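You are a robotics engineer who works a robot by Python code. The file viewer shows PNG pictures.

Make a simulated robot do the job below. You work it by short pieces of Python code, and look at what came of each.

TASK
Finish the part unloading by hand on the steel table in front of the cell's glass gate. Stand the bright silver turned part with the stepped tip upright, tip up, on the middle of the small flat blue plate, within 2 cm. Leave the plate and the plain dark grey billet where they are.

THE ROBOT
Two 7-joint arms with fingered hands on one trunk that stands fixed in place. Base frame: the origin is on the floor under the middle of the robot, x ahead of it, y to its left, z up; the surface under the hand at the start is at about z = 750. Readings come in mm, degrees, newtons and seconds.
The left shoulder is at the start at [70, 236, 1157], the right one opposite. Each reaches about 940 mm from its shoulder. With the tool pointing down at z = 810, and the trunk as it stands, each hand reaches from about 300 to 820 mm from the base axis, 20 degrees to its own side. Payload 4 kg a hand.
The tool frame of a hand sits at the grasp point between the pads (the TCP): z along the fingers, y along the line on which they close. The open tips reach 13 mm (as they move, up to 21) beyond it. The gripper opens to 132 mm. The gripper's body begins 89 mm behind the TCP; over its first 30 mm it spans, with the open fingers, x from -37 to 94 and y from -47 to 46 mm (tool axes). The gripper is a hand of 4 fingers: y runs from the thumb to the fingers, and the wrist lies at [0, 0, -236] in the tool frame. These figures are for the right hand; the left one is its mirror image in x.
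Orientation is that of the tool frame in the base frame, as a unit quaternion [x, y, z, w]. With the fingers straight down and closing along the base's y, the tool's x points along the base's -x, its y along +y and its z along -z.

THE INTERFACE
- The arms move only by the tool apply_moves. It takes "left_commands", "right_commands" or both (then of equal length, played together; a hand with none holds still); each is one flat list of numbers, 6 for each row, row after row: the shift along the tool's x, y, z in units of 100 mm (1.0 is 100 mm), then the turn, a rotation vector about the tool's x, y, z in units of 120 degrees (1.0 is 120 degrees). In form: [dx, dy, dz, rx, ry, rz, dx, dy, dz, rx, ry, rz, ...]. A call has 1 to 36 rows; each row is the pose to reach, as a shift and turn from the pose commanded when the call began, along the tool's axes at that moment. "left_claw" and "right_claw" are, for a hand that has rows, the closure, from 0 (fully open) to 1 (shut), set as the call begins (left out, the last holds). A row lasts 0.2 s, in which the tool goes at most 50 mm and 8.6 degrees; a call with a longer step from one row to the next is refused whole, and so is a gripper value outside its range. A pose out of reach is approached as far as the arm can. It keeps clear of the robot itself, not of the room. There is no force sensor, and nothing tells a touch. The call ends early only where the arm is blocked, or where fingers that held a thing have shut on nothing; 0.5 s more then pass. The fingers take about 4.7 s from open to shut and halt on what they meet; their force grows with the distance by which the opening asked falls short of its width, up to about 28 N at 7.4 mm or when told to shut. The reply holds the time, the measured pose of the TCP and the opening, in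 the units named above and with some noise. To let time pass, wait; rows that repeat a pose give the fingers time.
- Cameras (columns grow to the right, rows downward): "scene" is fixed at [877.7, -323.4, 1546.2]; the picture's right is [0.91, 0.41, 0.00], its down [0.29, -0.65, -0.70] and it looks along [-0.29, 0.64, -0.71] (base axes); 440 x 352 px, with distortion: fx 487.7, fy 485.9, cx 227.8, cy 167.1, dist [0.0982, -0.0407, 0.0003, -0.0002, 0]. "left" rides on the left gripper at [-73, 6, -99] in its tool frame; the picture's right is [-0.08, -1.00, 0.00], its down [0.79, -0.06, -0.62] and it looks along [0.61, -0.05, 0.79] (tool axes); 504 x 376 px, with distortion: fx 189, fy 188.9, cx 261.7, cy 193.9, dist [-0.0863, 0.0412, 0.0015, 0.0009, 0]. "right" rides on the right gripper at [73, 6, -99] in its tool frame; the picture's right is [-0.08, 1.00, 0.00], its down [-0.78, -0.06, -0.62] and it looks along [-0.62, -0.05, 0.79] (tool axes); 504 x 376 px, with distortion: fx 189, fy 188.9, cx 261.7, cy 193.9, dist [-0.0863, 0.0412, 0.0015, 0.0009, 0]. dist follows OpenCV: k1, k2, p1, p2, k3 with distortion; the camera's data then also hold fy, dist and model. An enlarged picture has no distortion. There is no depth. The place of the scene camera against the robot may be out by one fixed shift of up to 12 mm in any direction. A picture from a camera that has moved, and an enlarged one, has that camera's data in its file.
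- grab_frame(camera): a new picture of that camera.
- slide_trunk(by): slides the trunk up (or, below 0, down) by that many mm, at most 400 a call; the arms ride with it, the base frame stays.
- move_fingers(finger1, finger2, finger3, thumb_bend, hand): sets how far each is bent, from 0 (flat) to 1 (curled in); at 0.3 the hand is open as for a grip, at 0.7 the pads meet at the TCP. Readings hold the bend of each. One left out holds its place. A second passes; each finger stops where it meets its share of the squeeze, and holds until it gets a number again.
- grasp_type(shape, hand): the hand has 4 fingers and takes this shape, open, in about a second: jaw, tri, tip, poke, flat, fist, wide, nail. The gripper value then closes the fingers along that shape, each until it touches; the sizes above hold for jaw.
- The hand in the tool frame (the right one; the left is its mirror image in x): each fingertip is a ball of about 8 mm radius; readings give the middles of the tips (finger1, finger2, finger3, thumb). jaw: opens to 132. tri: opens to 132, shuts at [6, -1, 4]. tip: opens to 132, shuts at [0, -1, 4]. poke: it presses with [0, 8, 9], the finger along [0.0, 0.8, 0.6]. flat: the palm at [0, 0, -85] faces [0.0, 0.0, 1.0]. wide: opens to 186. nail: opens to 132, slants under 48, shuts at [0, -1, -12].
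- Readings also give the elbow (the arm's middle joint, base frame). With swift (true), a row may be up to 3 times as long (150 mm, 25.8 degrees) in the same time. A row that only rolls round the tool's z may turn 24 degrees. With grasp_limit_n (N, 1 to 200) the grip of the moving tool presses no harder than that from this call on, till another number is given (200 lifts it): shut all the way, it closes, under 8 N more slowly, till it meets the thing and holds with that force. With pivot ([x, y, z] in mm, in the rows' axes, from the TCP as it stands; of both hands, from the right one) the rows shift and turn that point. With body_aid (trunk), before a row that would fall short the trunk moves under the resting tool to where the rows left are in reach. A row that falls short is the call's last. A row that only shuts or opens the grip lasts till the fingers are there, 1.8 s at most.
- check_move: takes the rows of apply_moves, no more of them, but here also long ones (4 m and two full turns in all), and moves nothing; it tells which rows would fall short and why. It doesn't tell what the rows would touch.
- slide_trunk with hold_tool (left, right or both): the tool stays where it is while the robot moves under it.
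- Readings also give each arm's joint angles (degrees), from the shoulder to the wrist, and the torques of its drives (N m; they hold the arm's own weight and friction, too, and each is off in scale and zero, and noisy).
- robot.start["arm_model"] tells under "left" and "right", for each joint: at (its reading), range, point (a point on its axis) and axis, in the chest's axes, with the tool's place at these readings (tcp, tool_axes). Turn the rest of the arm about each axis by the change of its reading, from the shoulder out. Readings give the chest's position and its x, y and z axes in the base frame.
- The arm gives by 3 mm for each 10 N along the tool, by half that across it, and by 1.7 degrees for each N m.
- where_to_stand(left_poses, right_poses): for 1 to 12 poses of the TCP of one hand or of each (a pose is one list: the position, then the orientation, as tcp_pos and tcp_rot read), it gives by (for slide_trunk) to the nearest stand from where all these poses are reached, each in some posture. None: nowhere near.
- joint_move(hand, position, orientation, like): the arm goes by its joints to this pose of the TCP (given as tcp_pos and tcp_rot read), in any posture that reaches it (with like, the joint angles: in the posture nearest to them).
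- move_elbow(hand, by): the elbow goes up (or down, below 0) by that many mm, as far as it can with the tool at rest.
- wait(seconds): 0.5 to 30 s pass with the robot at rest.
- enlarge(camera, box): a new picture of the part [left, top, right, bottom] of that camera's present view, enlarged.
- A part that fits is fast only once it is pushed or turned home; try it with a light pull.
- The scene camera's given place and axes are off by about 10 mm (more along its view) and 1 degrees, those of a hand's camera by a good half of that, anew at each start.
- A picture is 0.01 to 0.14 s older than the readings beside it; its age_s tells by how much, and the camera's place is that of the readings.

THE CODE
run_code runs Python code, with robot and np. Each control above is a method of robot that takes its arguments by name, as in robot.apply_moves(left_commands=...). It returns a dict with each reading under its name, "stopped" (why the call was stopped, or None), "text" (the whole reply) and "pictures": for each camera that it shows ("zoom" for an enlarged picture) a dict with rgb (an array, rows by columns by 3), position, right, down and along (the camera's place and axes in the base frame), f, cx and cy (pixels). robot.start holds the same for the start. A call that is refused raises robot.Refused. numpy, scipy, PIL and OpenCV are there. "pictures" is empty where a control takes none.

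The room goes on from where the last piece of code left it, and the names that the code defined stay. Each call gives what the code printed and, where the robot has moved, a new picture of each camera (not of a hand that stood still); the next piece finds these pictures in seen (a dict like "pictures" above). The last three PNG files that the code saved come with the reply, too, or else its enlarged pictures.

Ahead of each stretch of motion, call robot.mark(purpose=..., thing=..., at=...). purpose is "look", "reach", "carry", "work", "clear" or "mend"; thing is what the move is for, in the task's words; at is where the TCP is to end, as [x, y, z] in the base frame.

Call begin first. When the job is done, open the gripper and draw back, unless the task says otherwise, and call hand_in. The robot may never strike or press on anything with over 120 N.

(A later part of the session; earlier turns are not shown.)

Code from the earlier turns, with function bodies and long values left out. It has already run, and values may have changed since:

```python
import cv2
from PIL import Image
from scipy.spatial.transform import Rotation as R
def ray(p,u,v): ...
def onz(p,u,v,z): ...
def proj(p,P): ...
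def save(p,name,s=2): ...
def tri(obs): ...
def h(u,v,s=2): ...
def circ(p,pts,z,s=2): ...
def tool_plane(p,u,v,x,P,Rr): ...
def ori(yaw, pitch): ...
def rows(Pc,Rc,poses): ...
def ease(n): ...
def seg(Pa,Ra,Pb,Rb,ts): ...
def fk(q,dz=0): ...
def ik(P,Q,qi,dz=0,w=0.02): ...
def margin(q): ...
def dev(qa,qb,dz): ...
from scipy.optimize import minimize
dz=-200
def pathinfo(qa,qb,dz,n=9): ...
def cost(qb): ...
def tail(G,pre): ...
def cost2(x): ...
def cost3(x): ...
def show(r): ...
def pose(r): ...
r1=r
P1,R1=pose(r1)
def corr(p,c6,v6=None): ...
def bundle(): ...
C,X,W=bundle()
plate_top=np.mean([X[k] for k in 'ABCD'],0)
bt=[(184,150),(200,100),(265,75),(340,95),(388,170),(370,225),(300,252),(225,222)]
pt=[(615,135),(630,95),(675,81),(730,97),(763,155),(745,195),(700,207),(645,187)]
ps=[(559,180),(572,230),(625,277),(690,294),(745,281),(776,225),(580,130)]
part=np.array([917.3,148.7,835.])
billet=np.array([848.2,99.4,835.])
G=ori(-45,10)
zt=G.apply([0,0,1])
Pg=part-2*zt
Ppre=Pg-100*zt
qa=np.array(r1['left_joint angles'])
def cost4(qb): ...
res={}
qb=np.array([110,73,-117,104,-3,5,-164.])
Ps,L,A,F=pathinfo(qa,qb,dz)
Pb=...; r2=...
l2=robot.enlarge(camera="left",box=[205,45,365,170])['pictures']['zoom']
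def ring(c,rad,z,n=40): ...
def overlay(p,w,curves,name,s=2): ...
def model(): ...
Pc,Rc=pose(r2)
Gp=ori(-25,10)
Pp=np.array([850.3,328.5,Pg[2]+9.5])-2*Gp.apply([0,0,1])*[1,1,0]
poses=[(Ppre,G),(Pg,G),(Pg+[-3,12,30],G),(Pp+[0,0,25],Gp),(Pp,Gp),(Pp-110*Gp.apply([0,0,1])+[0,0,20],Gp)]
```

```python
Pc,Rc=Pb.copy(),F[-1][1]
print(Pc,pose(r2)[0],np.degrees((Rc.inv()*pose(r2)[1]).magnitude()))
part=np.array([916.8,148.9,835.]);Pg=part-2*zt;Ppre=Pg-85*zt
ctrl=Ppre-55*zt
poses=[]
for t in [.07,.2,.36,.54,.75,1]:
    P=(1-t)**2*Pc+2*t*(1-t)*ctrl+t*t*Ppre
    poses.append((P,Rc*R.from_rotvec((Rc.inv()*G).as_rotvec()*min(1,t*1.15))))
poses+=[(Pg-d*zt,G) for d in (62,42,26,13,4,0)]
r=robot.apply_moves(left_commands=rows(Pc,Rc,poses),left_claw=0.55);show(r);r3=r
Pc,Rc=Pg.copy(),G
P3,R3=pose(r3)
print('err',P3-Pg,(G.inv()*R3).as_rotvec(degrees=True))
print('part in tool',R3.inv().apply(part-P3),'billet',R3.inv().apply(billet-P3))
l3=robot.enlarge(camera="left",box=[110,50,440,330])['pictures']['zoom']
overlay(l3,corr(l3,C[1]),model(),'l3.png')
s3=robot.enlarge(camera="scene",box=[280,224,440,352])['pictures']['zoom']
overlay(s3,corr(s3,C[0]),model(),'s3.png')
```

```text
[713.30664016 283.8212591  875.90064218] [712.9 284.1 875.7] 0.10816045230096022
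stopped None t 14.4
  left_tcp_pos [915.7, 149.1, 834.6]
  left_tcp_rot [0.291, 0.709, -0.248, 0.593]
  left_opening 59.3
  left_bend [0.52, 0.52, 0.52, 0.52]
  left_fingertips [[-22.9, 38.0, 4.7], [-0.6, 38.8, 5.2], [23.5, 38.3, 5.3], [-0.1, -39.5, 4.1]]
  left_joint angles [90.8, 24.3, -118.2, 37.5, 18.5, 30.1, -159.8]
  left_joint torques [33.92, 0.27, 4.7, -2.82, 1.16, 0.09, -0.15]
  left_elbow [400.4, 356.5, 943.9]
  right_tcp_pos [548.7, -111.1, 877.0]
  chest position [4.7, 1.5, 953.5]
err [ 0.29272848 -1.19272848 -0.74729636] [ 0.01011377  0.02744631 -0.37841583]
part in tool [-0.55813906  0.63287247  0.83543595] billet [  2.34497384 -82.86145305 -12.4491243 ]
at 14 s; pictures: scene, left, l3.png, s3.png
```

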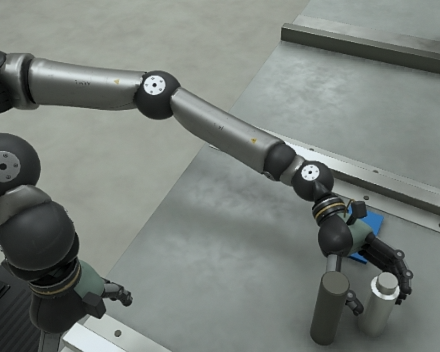

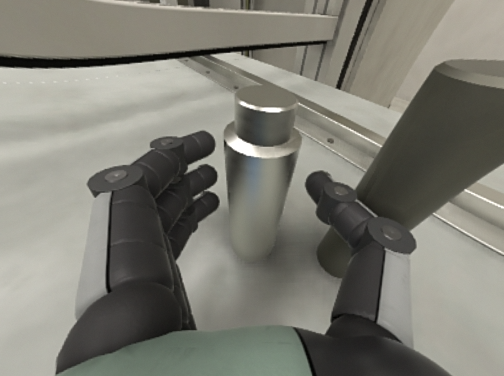

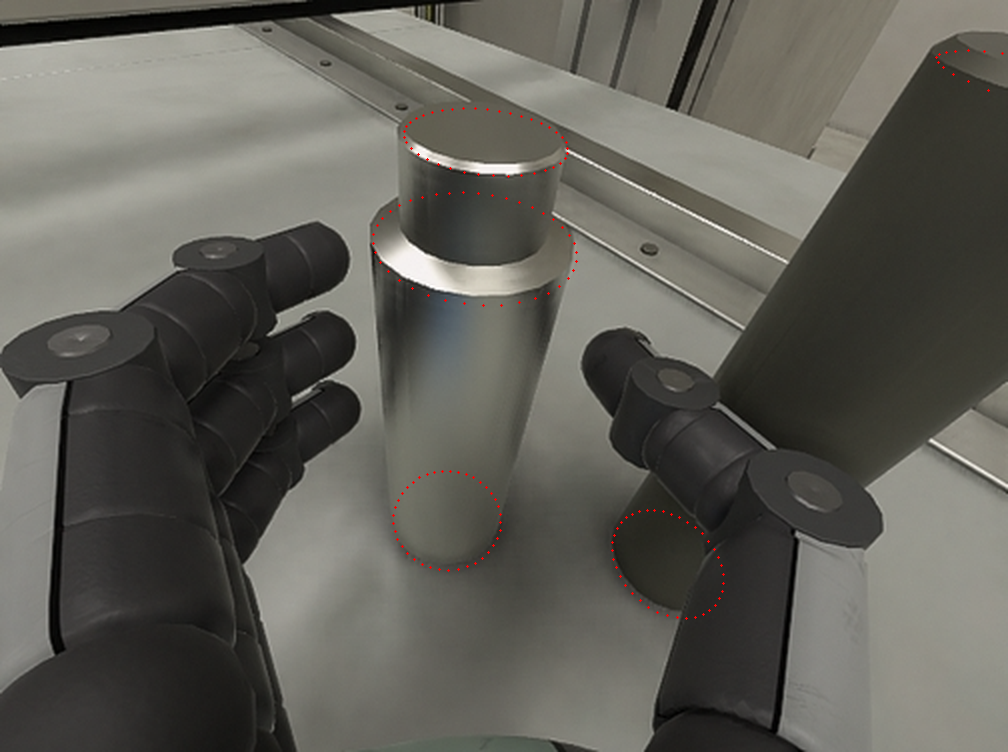

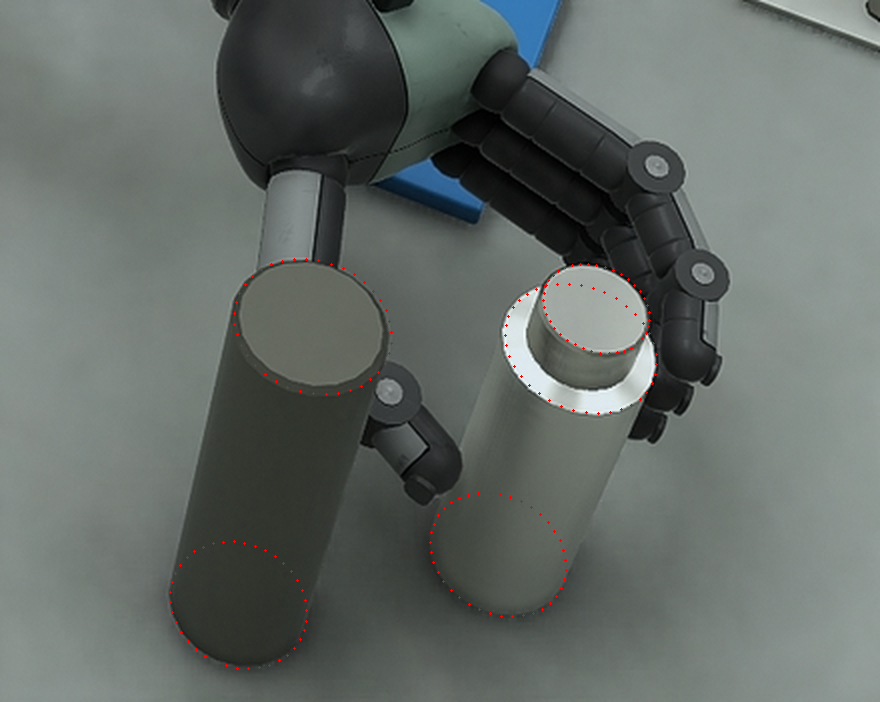

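```python
r=robot.apply_moves(left_commands=[0,0,0,0,0,0],left_claw=1.0);show(r);r4=r
l4=robot.enlarge(camera="left",box=[110,50,440,330])['pictures']['zoom']
overlay(l4,corr(l4,C[1]),model(),'l4.png')
s4=robot.enlarge(camera="scene",box=[280,224,440,352])['pictures']['zoom']
overlay(s4,corr(s4,C[0]),model(),'s4.png')
```

```text
stopped None t 16.1
  left_tcp_pos [916.0, 149.0, 835.4]
  left_tcp_rot [0.291, 0.709, -0.247, 0.593]
  left_opening 36.1
  left_bend [0.59, 0.58, 0.58, 0.6]
  left_fingertips [[-23.1, 25.4, 4.7], [0.2, 27.1, 4.9], [23.9, 28.1, 5.2], [0.1, -25.3, 4.0]]
  left_joint angles [90.8, 24.3, -118.2, 37.3, 18.5, 30.1, -159.8]
  left_joint torques [33.16, -1.7, 4.85, -2.16, 1.22, 0.52, -0.19]
  left_elbow [396.7, 353.5, 945.5]
  right_tcp_pos [548.9, -111.1, 876.9]
  chest position [5.0, 1.6, 953.5]
at 16 s; pictures: scene, left, l4.png, s4.png
```

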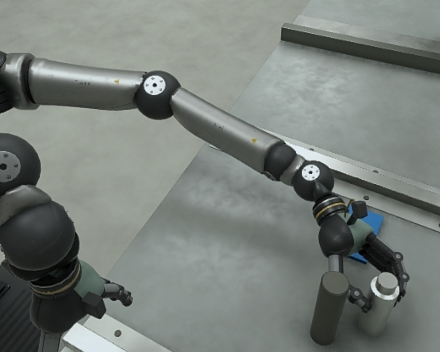

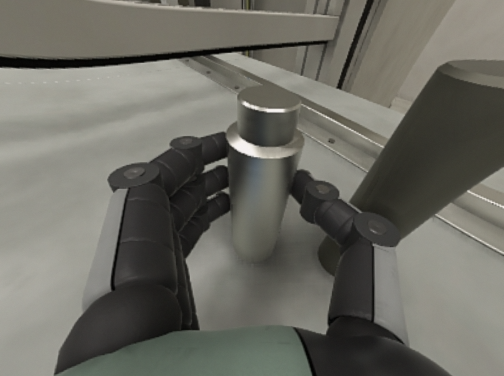

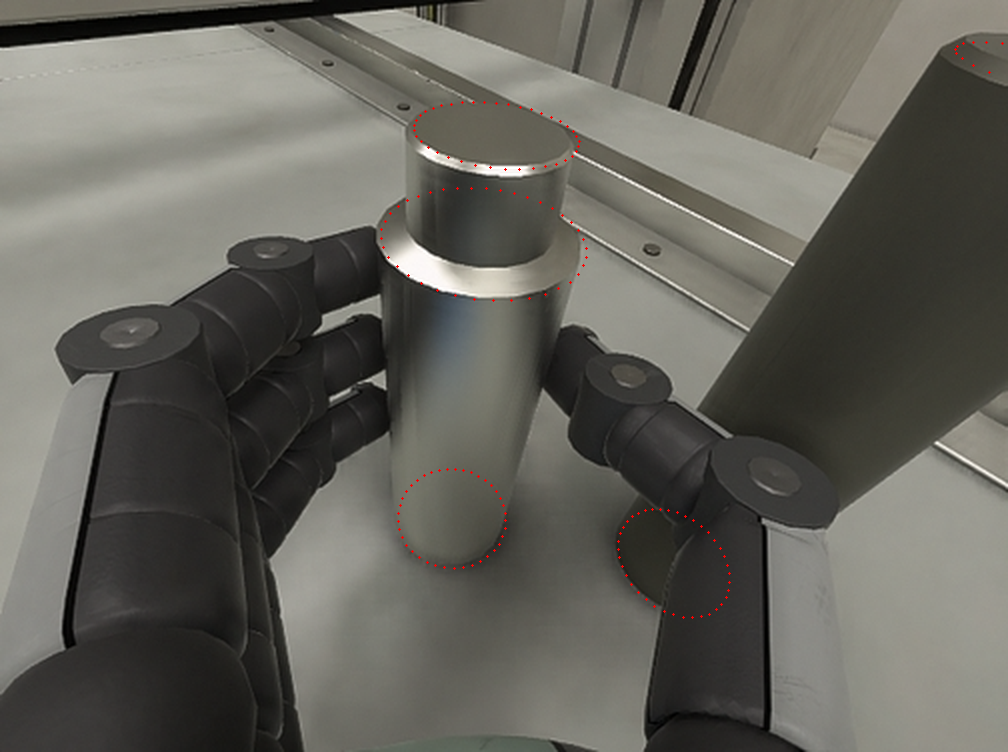

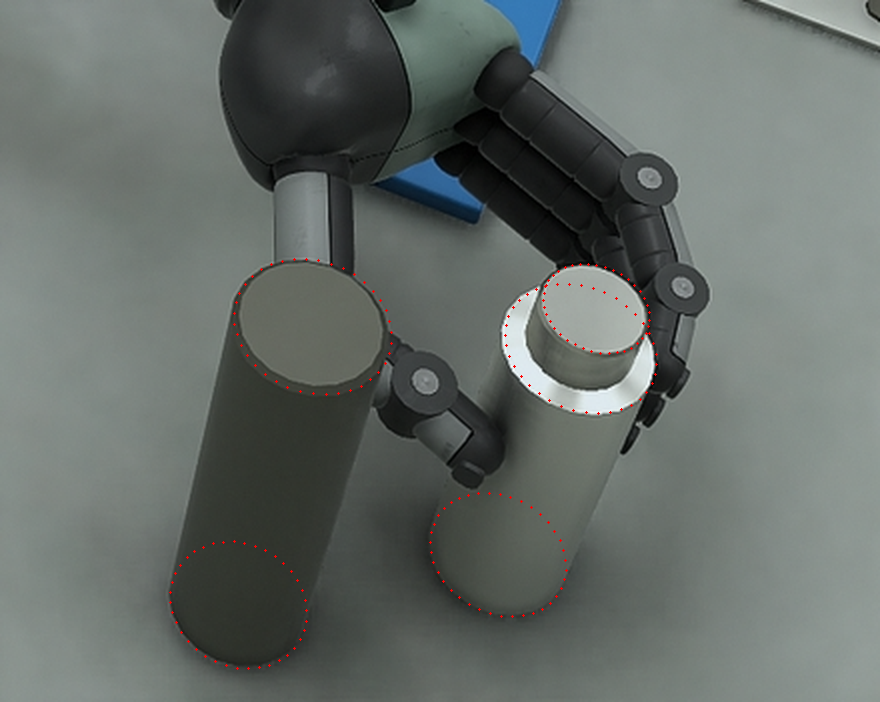

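```python
robot.mark(purpose="carry",thing="bright silver turned part",at=[float(x) for x in Pp.round(0)])
Pl=Pg+[-1,5,32]
poses=[(Pg+d,G) for d in ([0,0,4],[0,0,13],[0,1.5,24],[-1,5,32])]
r=robot.apply_moves(left_commands=rows(Pc,Rc,poses));show(r);r5=r
Pc=Pl.copy()
P5,R5=pose(r5);P4,R4=pose(r4)
print('err',P5-Pl,(G.inv()*R5).as_rotvec(degrees=True))
def held(P,Q): return [[P+Q.apply(R4.inv().apply(p-P4)) for p in cv] for cv in model()[:3]]
l5=robot.enlarge(camera="left",box=[110,50,440,330])['pictures']['zoom']
overlay(l5,corr(l5,C[1]),held(P5,R5),'l5.png')
s5=robot.enlarge(camera="scene",box=[280,224,440,352])['pictures']['zoom']
overlay(s5,corr(s5,C[0]),held(P5,R5)+model()[3:],'s5.png')
```

```text
stopped None t 17.5
  left_tcp_pos [915.3, 155.2, 865.3]
  left_tcp_rot [0.291, 0.711, -0.247, 0.59]
  left_opening 36.1
  left_bend [0.59, 0.58, 0.58, 0.6]
  left_fingertips [[-23.1, 25.4, 4.7], [0.2, 27.1, 4.9], [23.9, 28.1, 5.2], [0.1, -25.3, 4.0]]
  left_joint angles [94.8, 26.1, -119.2, 40.7, 16.7, 30.0, -158.8]
  left_joint torques [48.24, -0.45, 9.91, -6.75, 3.87, -0.84, -0.19]
  left_elbow [394.6, 364.3, 964.4]
  right_tcp_pos [550.2, -111.8, 876.8]
  chest position [7.7, 0.7, 953.6]
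err [ 0.89272848 -0.09272848 -2.04729636] [-0.02659015  0.44060314 -0.46237186]
at 18 s; pictures: scene, left, l5.png, s5.png
```

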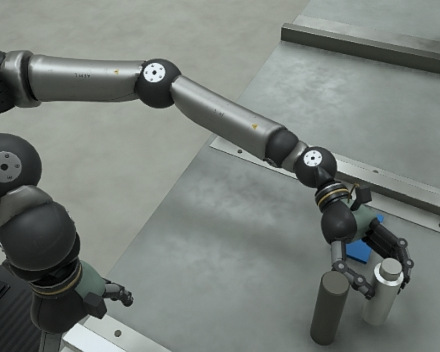

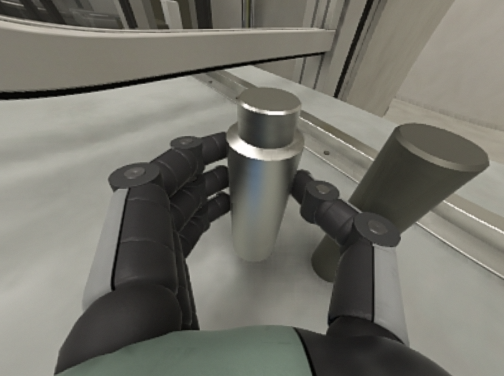

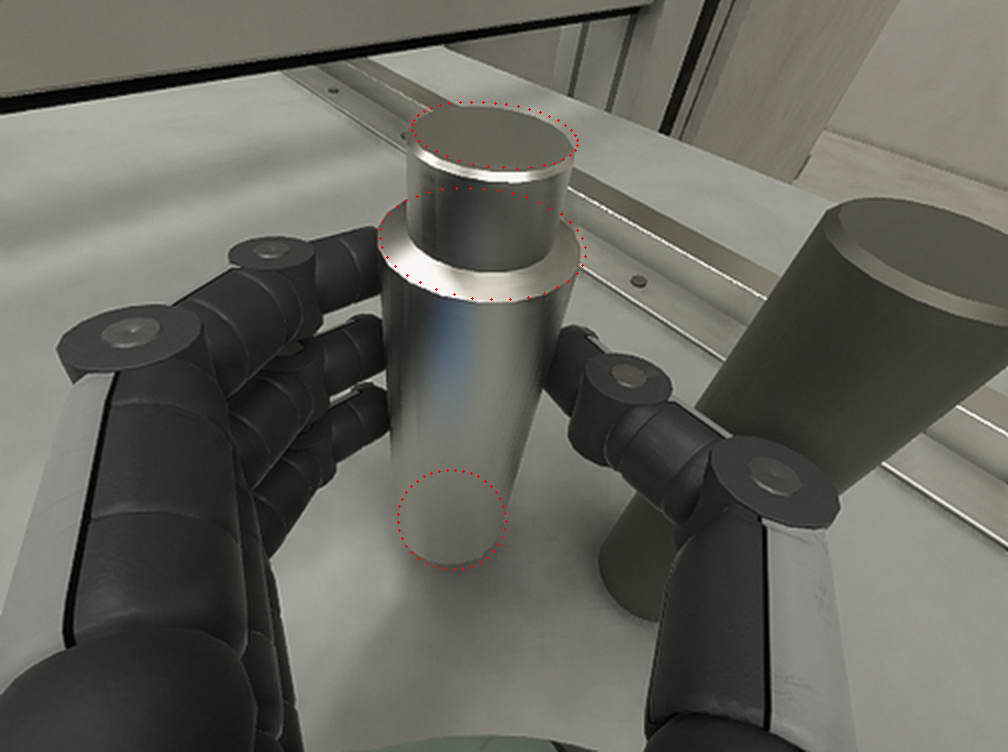

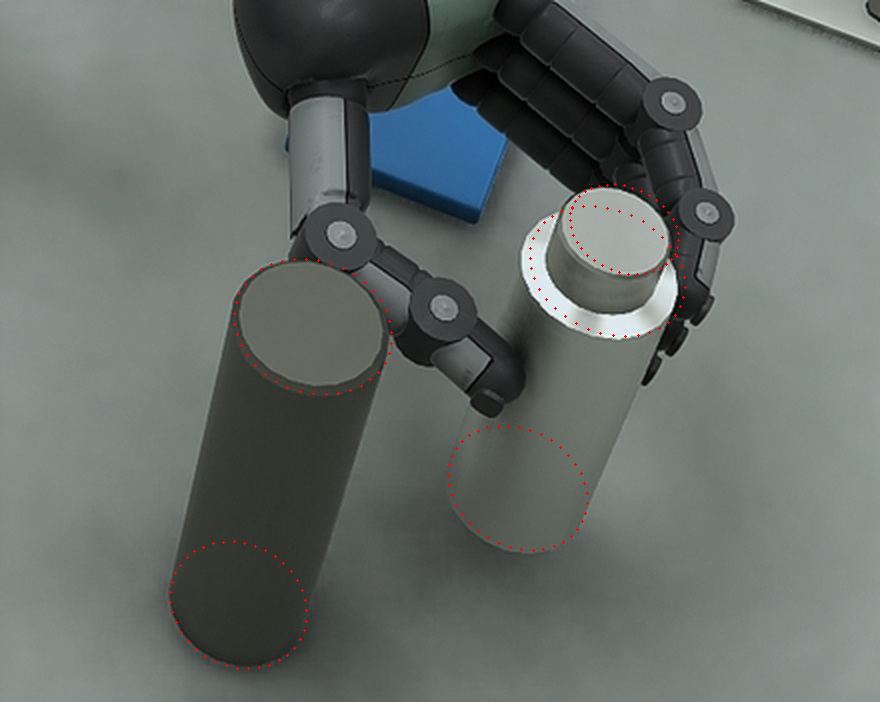

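```python
Ph=Pp+[0,0,9]
poses=[]
for t in ease(11):
    P=Pl+(Ph-Pl)*t
    P[2]=Pl[2]+(Ph[2]-Pl[2])*t**4+10*np.sin(np.pi*t)
    poses.append((P,ori(-45+20*t,10)))
r=robot.apply_moves(left_commands=rows(Pc,Rc,poses));show(r);r6=r
Pc,Rc=Ph.copy(),Gp
P6,R6=pose(r6)
print('err',P6-Ph,(Gp.inv()*R6).as_rotvec(degrees=True))
pl_curves=[[X[a]+(X[b]-X[a])*t for t in np.linspace(0,1,20)] for a,b in ('AB','BC','CD','DA')]
l6=robot.enlarge(camera="left",box=[110,70,420,330])['pictures']['zoom']
overlay(l6,corr(l6,C[1]),held(P6,R6)+pl_curves,'l6.png')
s6=robot.enlarge(camera="scene",box=[295,150,440,270])['pictures']['zoom']
overlay(s6,corr(s6,C[0]),held(P6,R6)+pl_curves,'s6.png')
```

```text
stopped None t 20.9
  left_tcp_pos [849.0, 330.0, 854.3]
  left_tcp_rot [0.165, 0.749, -0.141, 0.626]
  left_opening 36.1
  left_bend [0.59, 0.58, 0.58, 0.6]
  left_fingertips [[-23.1, 25.4, 4.7], [0.2, 27.1, 4.9], [23.1, 27.6, 5.6], [0.1, -25.3, 4.0]]
  left_joint angles [106.7, 52.5, -128.4, 75.2, 13.1, 5.3, -164.6]
  left_joint torques [40.14, -6.47, 12.71, -5.63, 4.29, -0.54, -0.14]
  left_elbow [298.8, 493.7, 1008.0]
  right_tcp_pos [550.0, -111.4, 876.7]
  chest position [5.7, 2.1, 956.5]
err [0.48507787 0.66760452 0.45270364] [ 0.11472724  0.16460163 -0.24951214]
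at 21 s; pictures: scene, left, l6.png, s6.png
```

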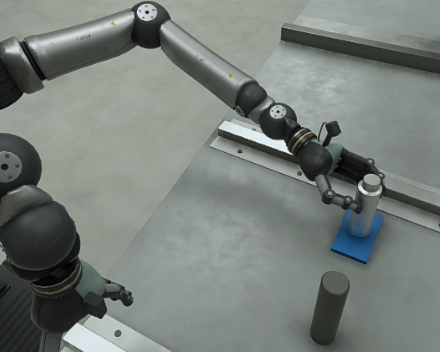

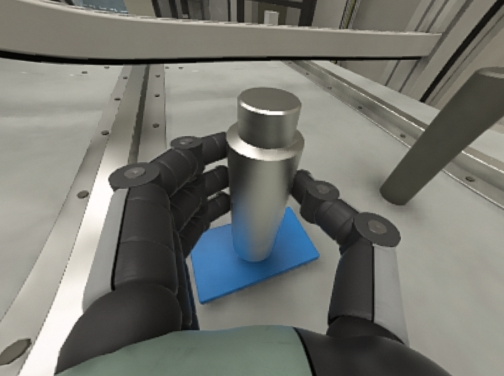

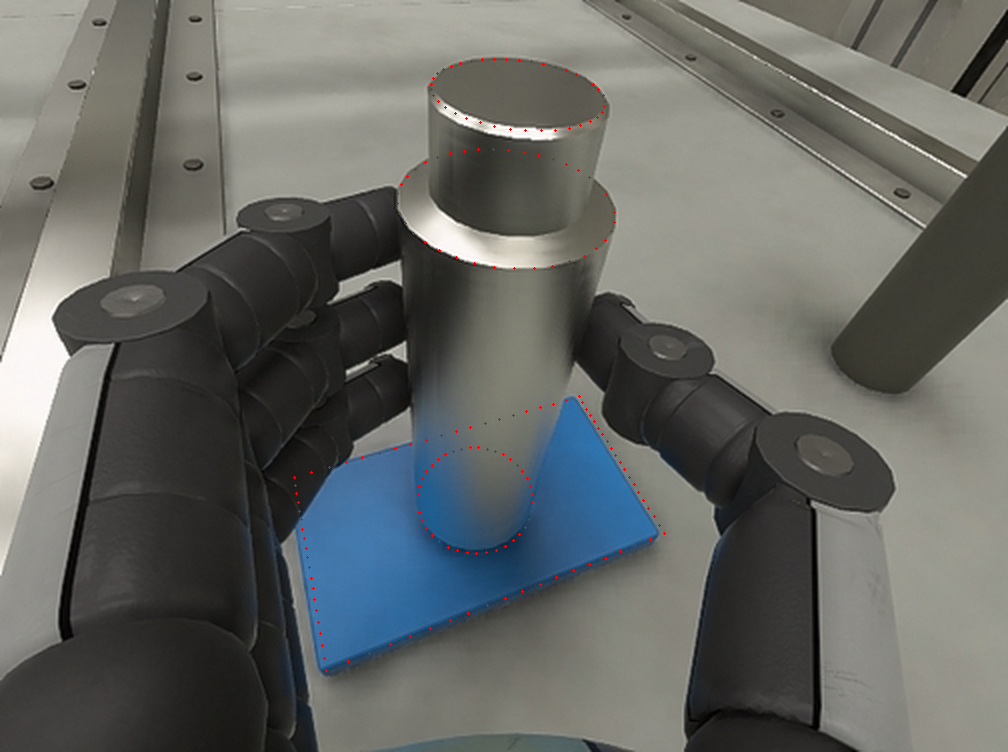

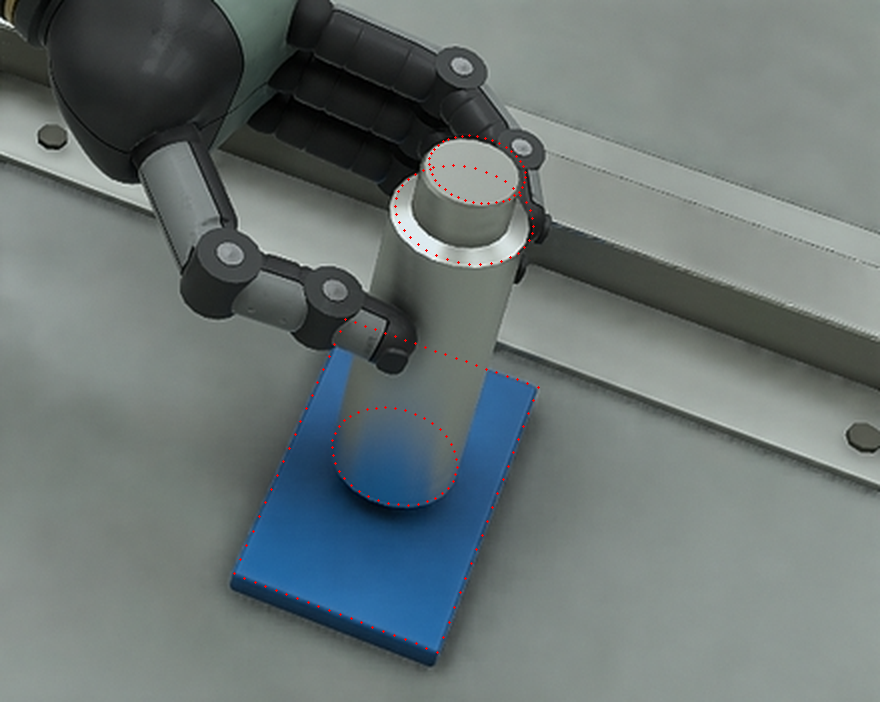

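```python
Pd=Pp+[0,0,-0.7]
poses=[(Ph+(Pd-Ph)*t,Gp) for t in (.35,.68,.9,1)]
r=robot.apply_moves(left_commands=rows(Pc,Rc,poses));show(r);r7=r
Pc=Pd.copy()
P7,R7=pose(r7)
print('err',P7-Pd,(Gp.inv()*R7).as_rotvec(degrees=True))
goal=[ring(plate_top,20.5,760),ring(plate_top,20.5,879.5),ring(plate_top,14.2,899.5)]
s7=robot.enlarge(camera="scene",box=[295,150,440,270])['pictures']['zoom']
overlay(s7,corr(s7,C[0]),goal+pl_curves,'s7.png')
```

```text
stopped None t 21.9
  left_tcp_pos [848.6, 329.5, 845.4]
  left_tcp_rot [0.165, 0.749, -0.14, 0.626]
  left_opening 36.3
  left_bend [0.59, 0.58, 0.58, 0.6]
  left_fingertips [[-23.1, 25.4, 4.7], [0.2, 27.1, 4.9], [23.2, 28.1, 4.5], [0.1, -25.3, 4.0]]
  left_joint angles [105.5, 52.4, -128.4, 74.8, 14.1, 5.2, -164.9]
  left_joint torques [38.52, -5.91, 12.0, -4.65, 4.02, -0.31, -0.09]
  left_elbow [297.1, 494.1, 998.0]
  right_tcp_pos [549.8, -111.4, 876.8]
  chest position [5.6, 2.1, 956.5]
err [0.08507787 0.16760452 1.25270364] [ 0.02902903  0.18362708 -0.17762427]
at 22 s; pictures: scene, left, s7.png
```

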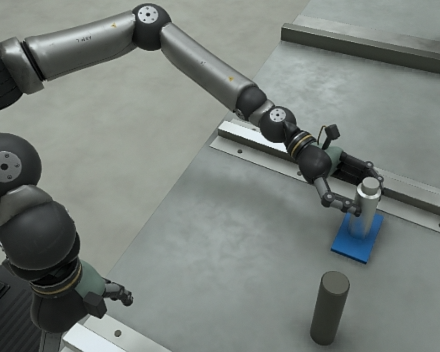

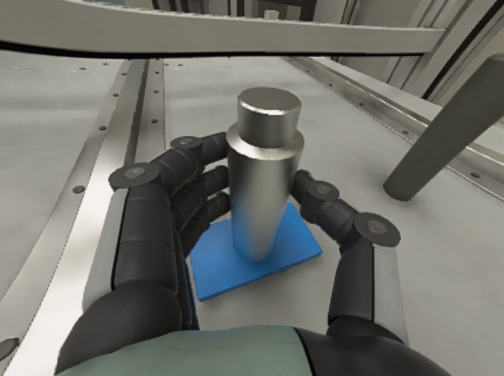

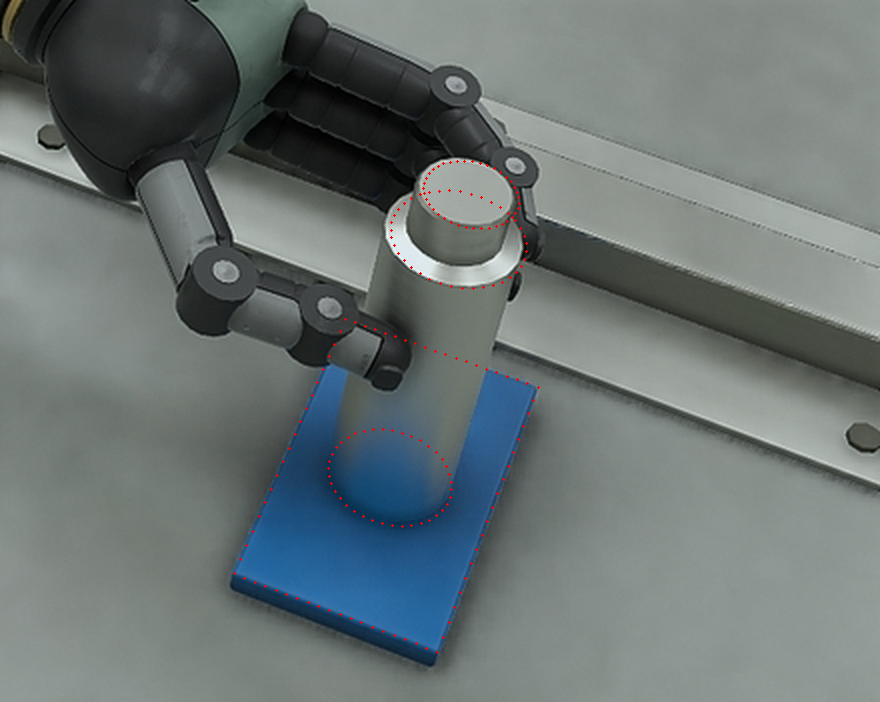

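```python
Pd2=Pd+[0,0,-2.0]
r=robot.apply_moves(left_commands=rows(Pc,Rc,[(Pd2,Gp)]));show(r);r8=r
Pc=Pd2.copy()
```

```text
stopped None t 22.3
  left_tcp_pos [849.1, 329.7, 845.0]
  left_tcp_rot [0.165, 0.749, -0.141, 0.626]
  left_opening 36.3
  left_bend [0.59, 0.58, 0.58, 0.6]
  left_fingertips [[-23.1, 25.4, 4.7], [0.2, 27.1, 4.9], [23.3, 26.7, 5.0], [0.1, -25.3, 4.0]]
  left_joint angles [105.2, 52.3, -128.3, 74.5, 14.3, 5.3, -164.9]
  left_joint torques [34.34, -5.72, 10.89, -4.45, 3.34, -0.25, -0.19]
  left_elbow [299.0, 494.8, 1001.2]
  right_tcp_pos [548.7, -110.1, 877.8]
  chest position [5.2, 1.9, 956.5]
at 22 s; pictures: scene
```

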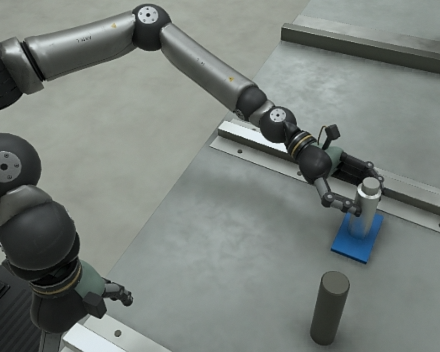

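```python
zp=Gp.apply([0,0,1])
Pe=Pc-140*zp+[0,0,25]
poses=[(Pc-140*zp*t+np.array([0,0,25])*t*t,Gp) for t in ease(7)]
chk=robot.check_move(left_commands=rows(Pc,Rc,poses));print(chk['text'])
robot.mark(purpose="clear",thing="bright silver turned part",at=[float(x) for x in Pe.round(0)])
r=robot.apply_moves(left_commands=[0,0,0,0,0,0],left_claw=0.45);show(r)
if r['left_opening']>62 and 'every row' in chk['text']:
    r=robot.apply_moves(left_commands=rows(Pc,Rc,poses),left_claw=0.0);show(r);Pc=Pe.copy()
s9=robot.enlarge(camera="scene",box=[295,150,440,270])['pictures']['zoom']
overlay(s9,corr(s9,C[0]),goal+pl_curves,'s9.png')
s10=robot.enlarge(camera="scene",box=[220,160,440,352])['pictures']['zoom']
overlay(s10,corr(s10,C[0]),model()[3:],'s10.png')
l9=robot.enlarge(camera="left",box=[150,50,400,240])['pictures']['zoom']
overlay(l9,corr(l9,C[1]),goal+pl_curves,'l9.png')
```

```text
every row is in reach
left fingertips at the last pose, as now bent (base frame): [[743.0, 407.0, 913.0], [739.0, 410.0, 890.0], [736.0, 412.0, 868.0], [715.0, 363.0, 891.0]]
stopped None t 24.5
  left_tcp_pos [848.2, 329.4, 842.9]
  left_tcp_rot [0.165, 0.748, -0.14, 0.627]
  left_opening 70.9
  left_bend [0.48, 0.48, 0.48, 0.49]
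  left_fingertips [[-23.3, 43.8, 3.9], [0.2, 44.4, 5.1], [22.9, 44.3, 4.9], [0.1, -44.8, 3.0]]
  left_joint angles [104.7, 52.1, -128.3, 74.1, 14.6, 5.4, -164.9]
  left_joint torques [25.14, -5.8, 7.0, -2.55, 1.42, 0.2, -0.15]
  left_elbow [301.4, 492.5, 999.6]
  right_tcp_pos [548.3, -110.2, 878.0]
  chest position [3.9, 0.9, 956.5]
stopped None t 26.4
  left_tcp_pos [724.8, 389.1, 891.0]
  left_tcp_rot [0.165, 0.749, -0.14, 0.627]
  left_opening 132.2
  left_bend [0.3, 0.3, 0.3, 0.29]
  left_fingertips [[-22.9, 74.4, 4.4], [0.2, 73.7, 4.3], [23.2, 74.0, 5.2], [0.1, -76.2, 4.1]]
  left_joint angles [132.2, 74.8, -144.1, 98.8, 5.1, 6.2, -172.8]
  left_joint torques [16.69, -16.18, 8.01, -1.12, 1.4, 0.36, -0.12]
  left_elbow [169.4, 565.9, 1011.1]
  right_tcp_pos [548.3, -110.0, 878.0]
  chest position [2.8, 3.1, 958.0]
at 26 s; pictures: scene, left, s9.png, s10.png, l9.png
```

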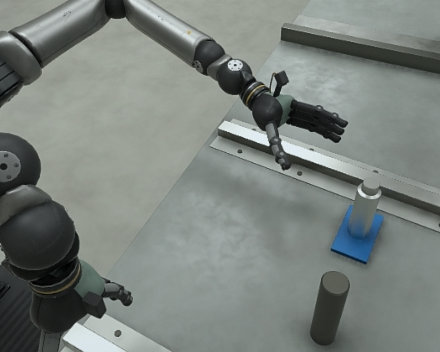

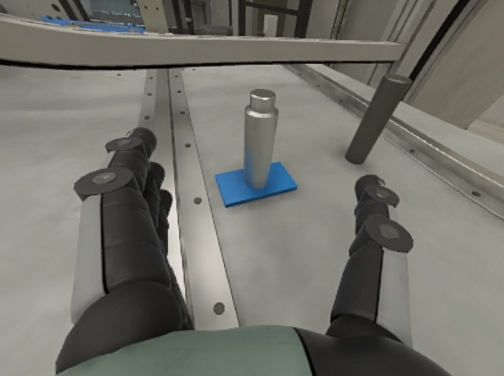

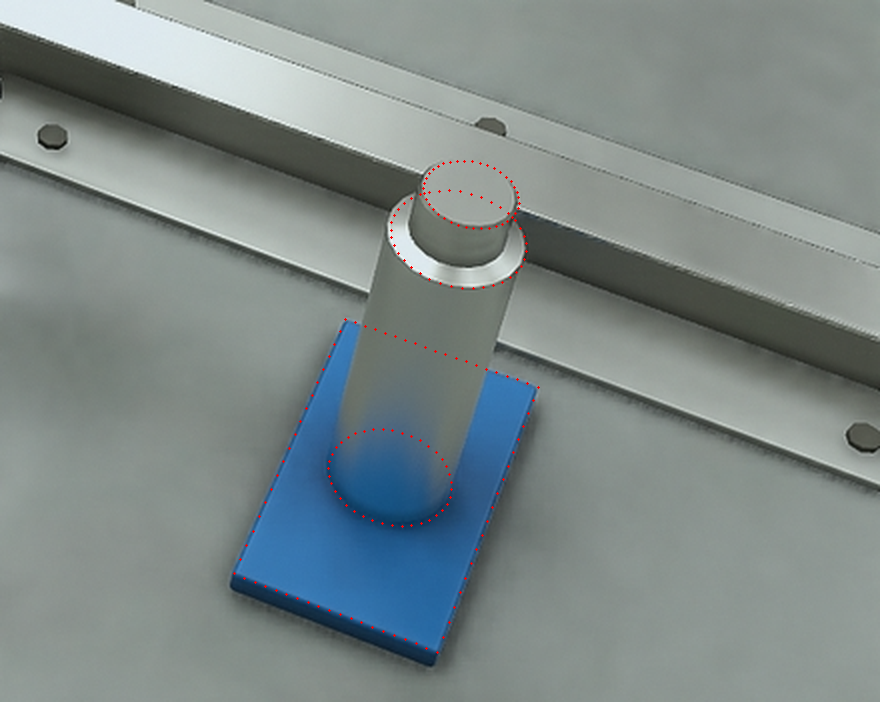

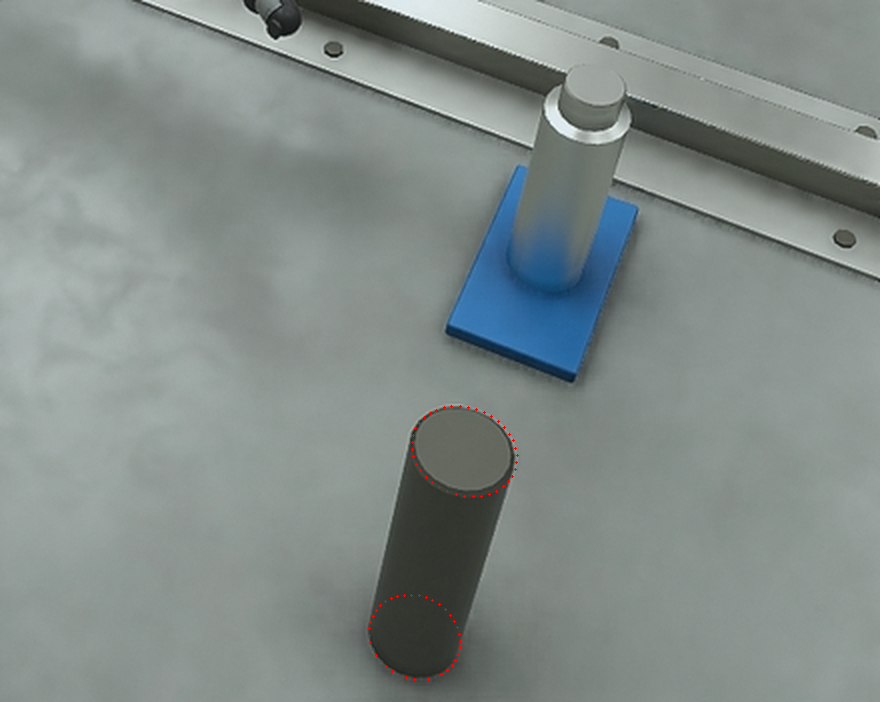

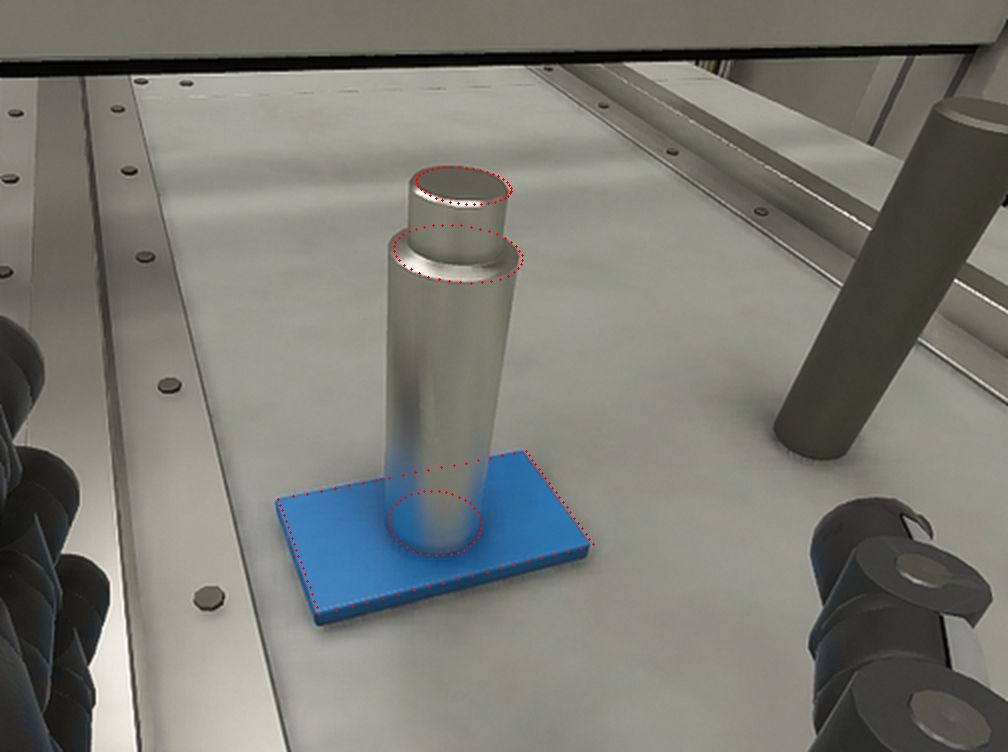

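Request:
hand_in()

```text
Handed in.
```

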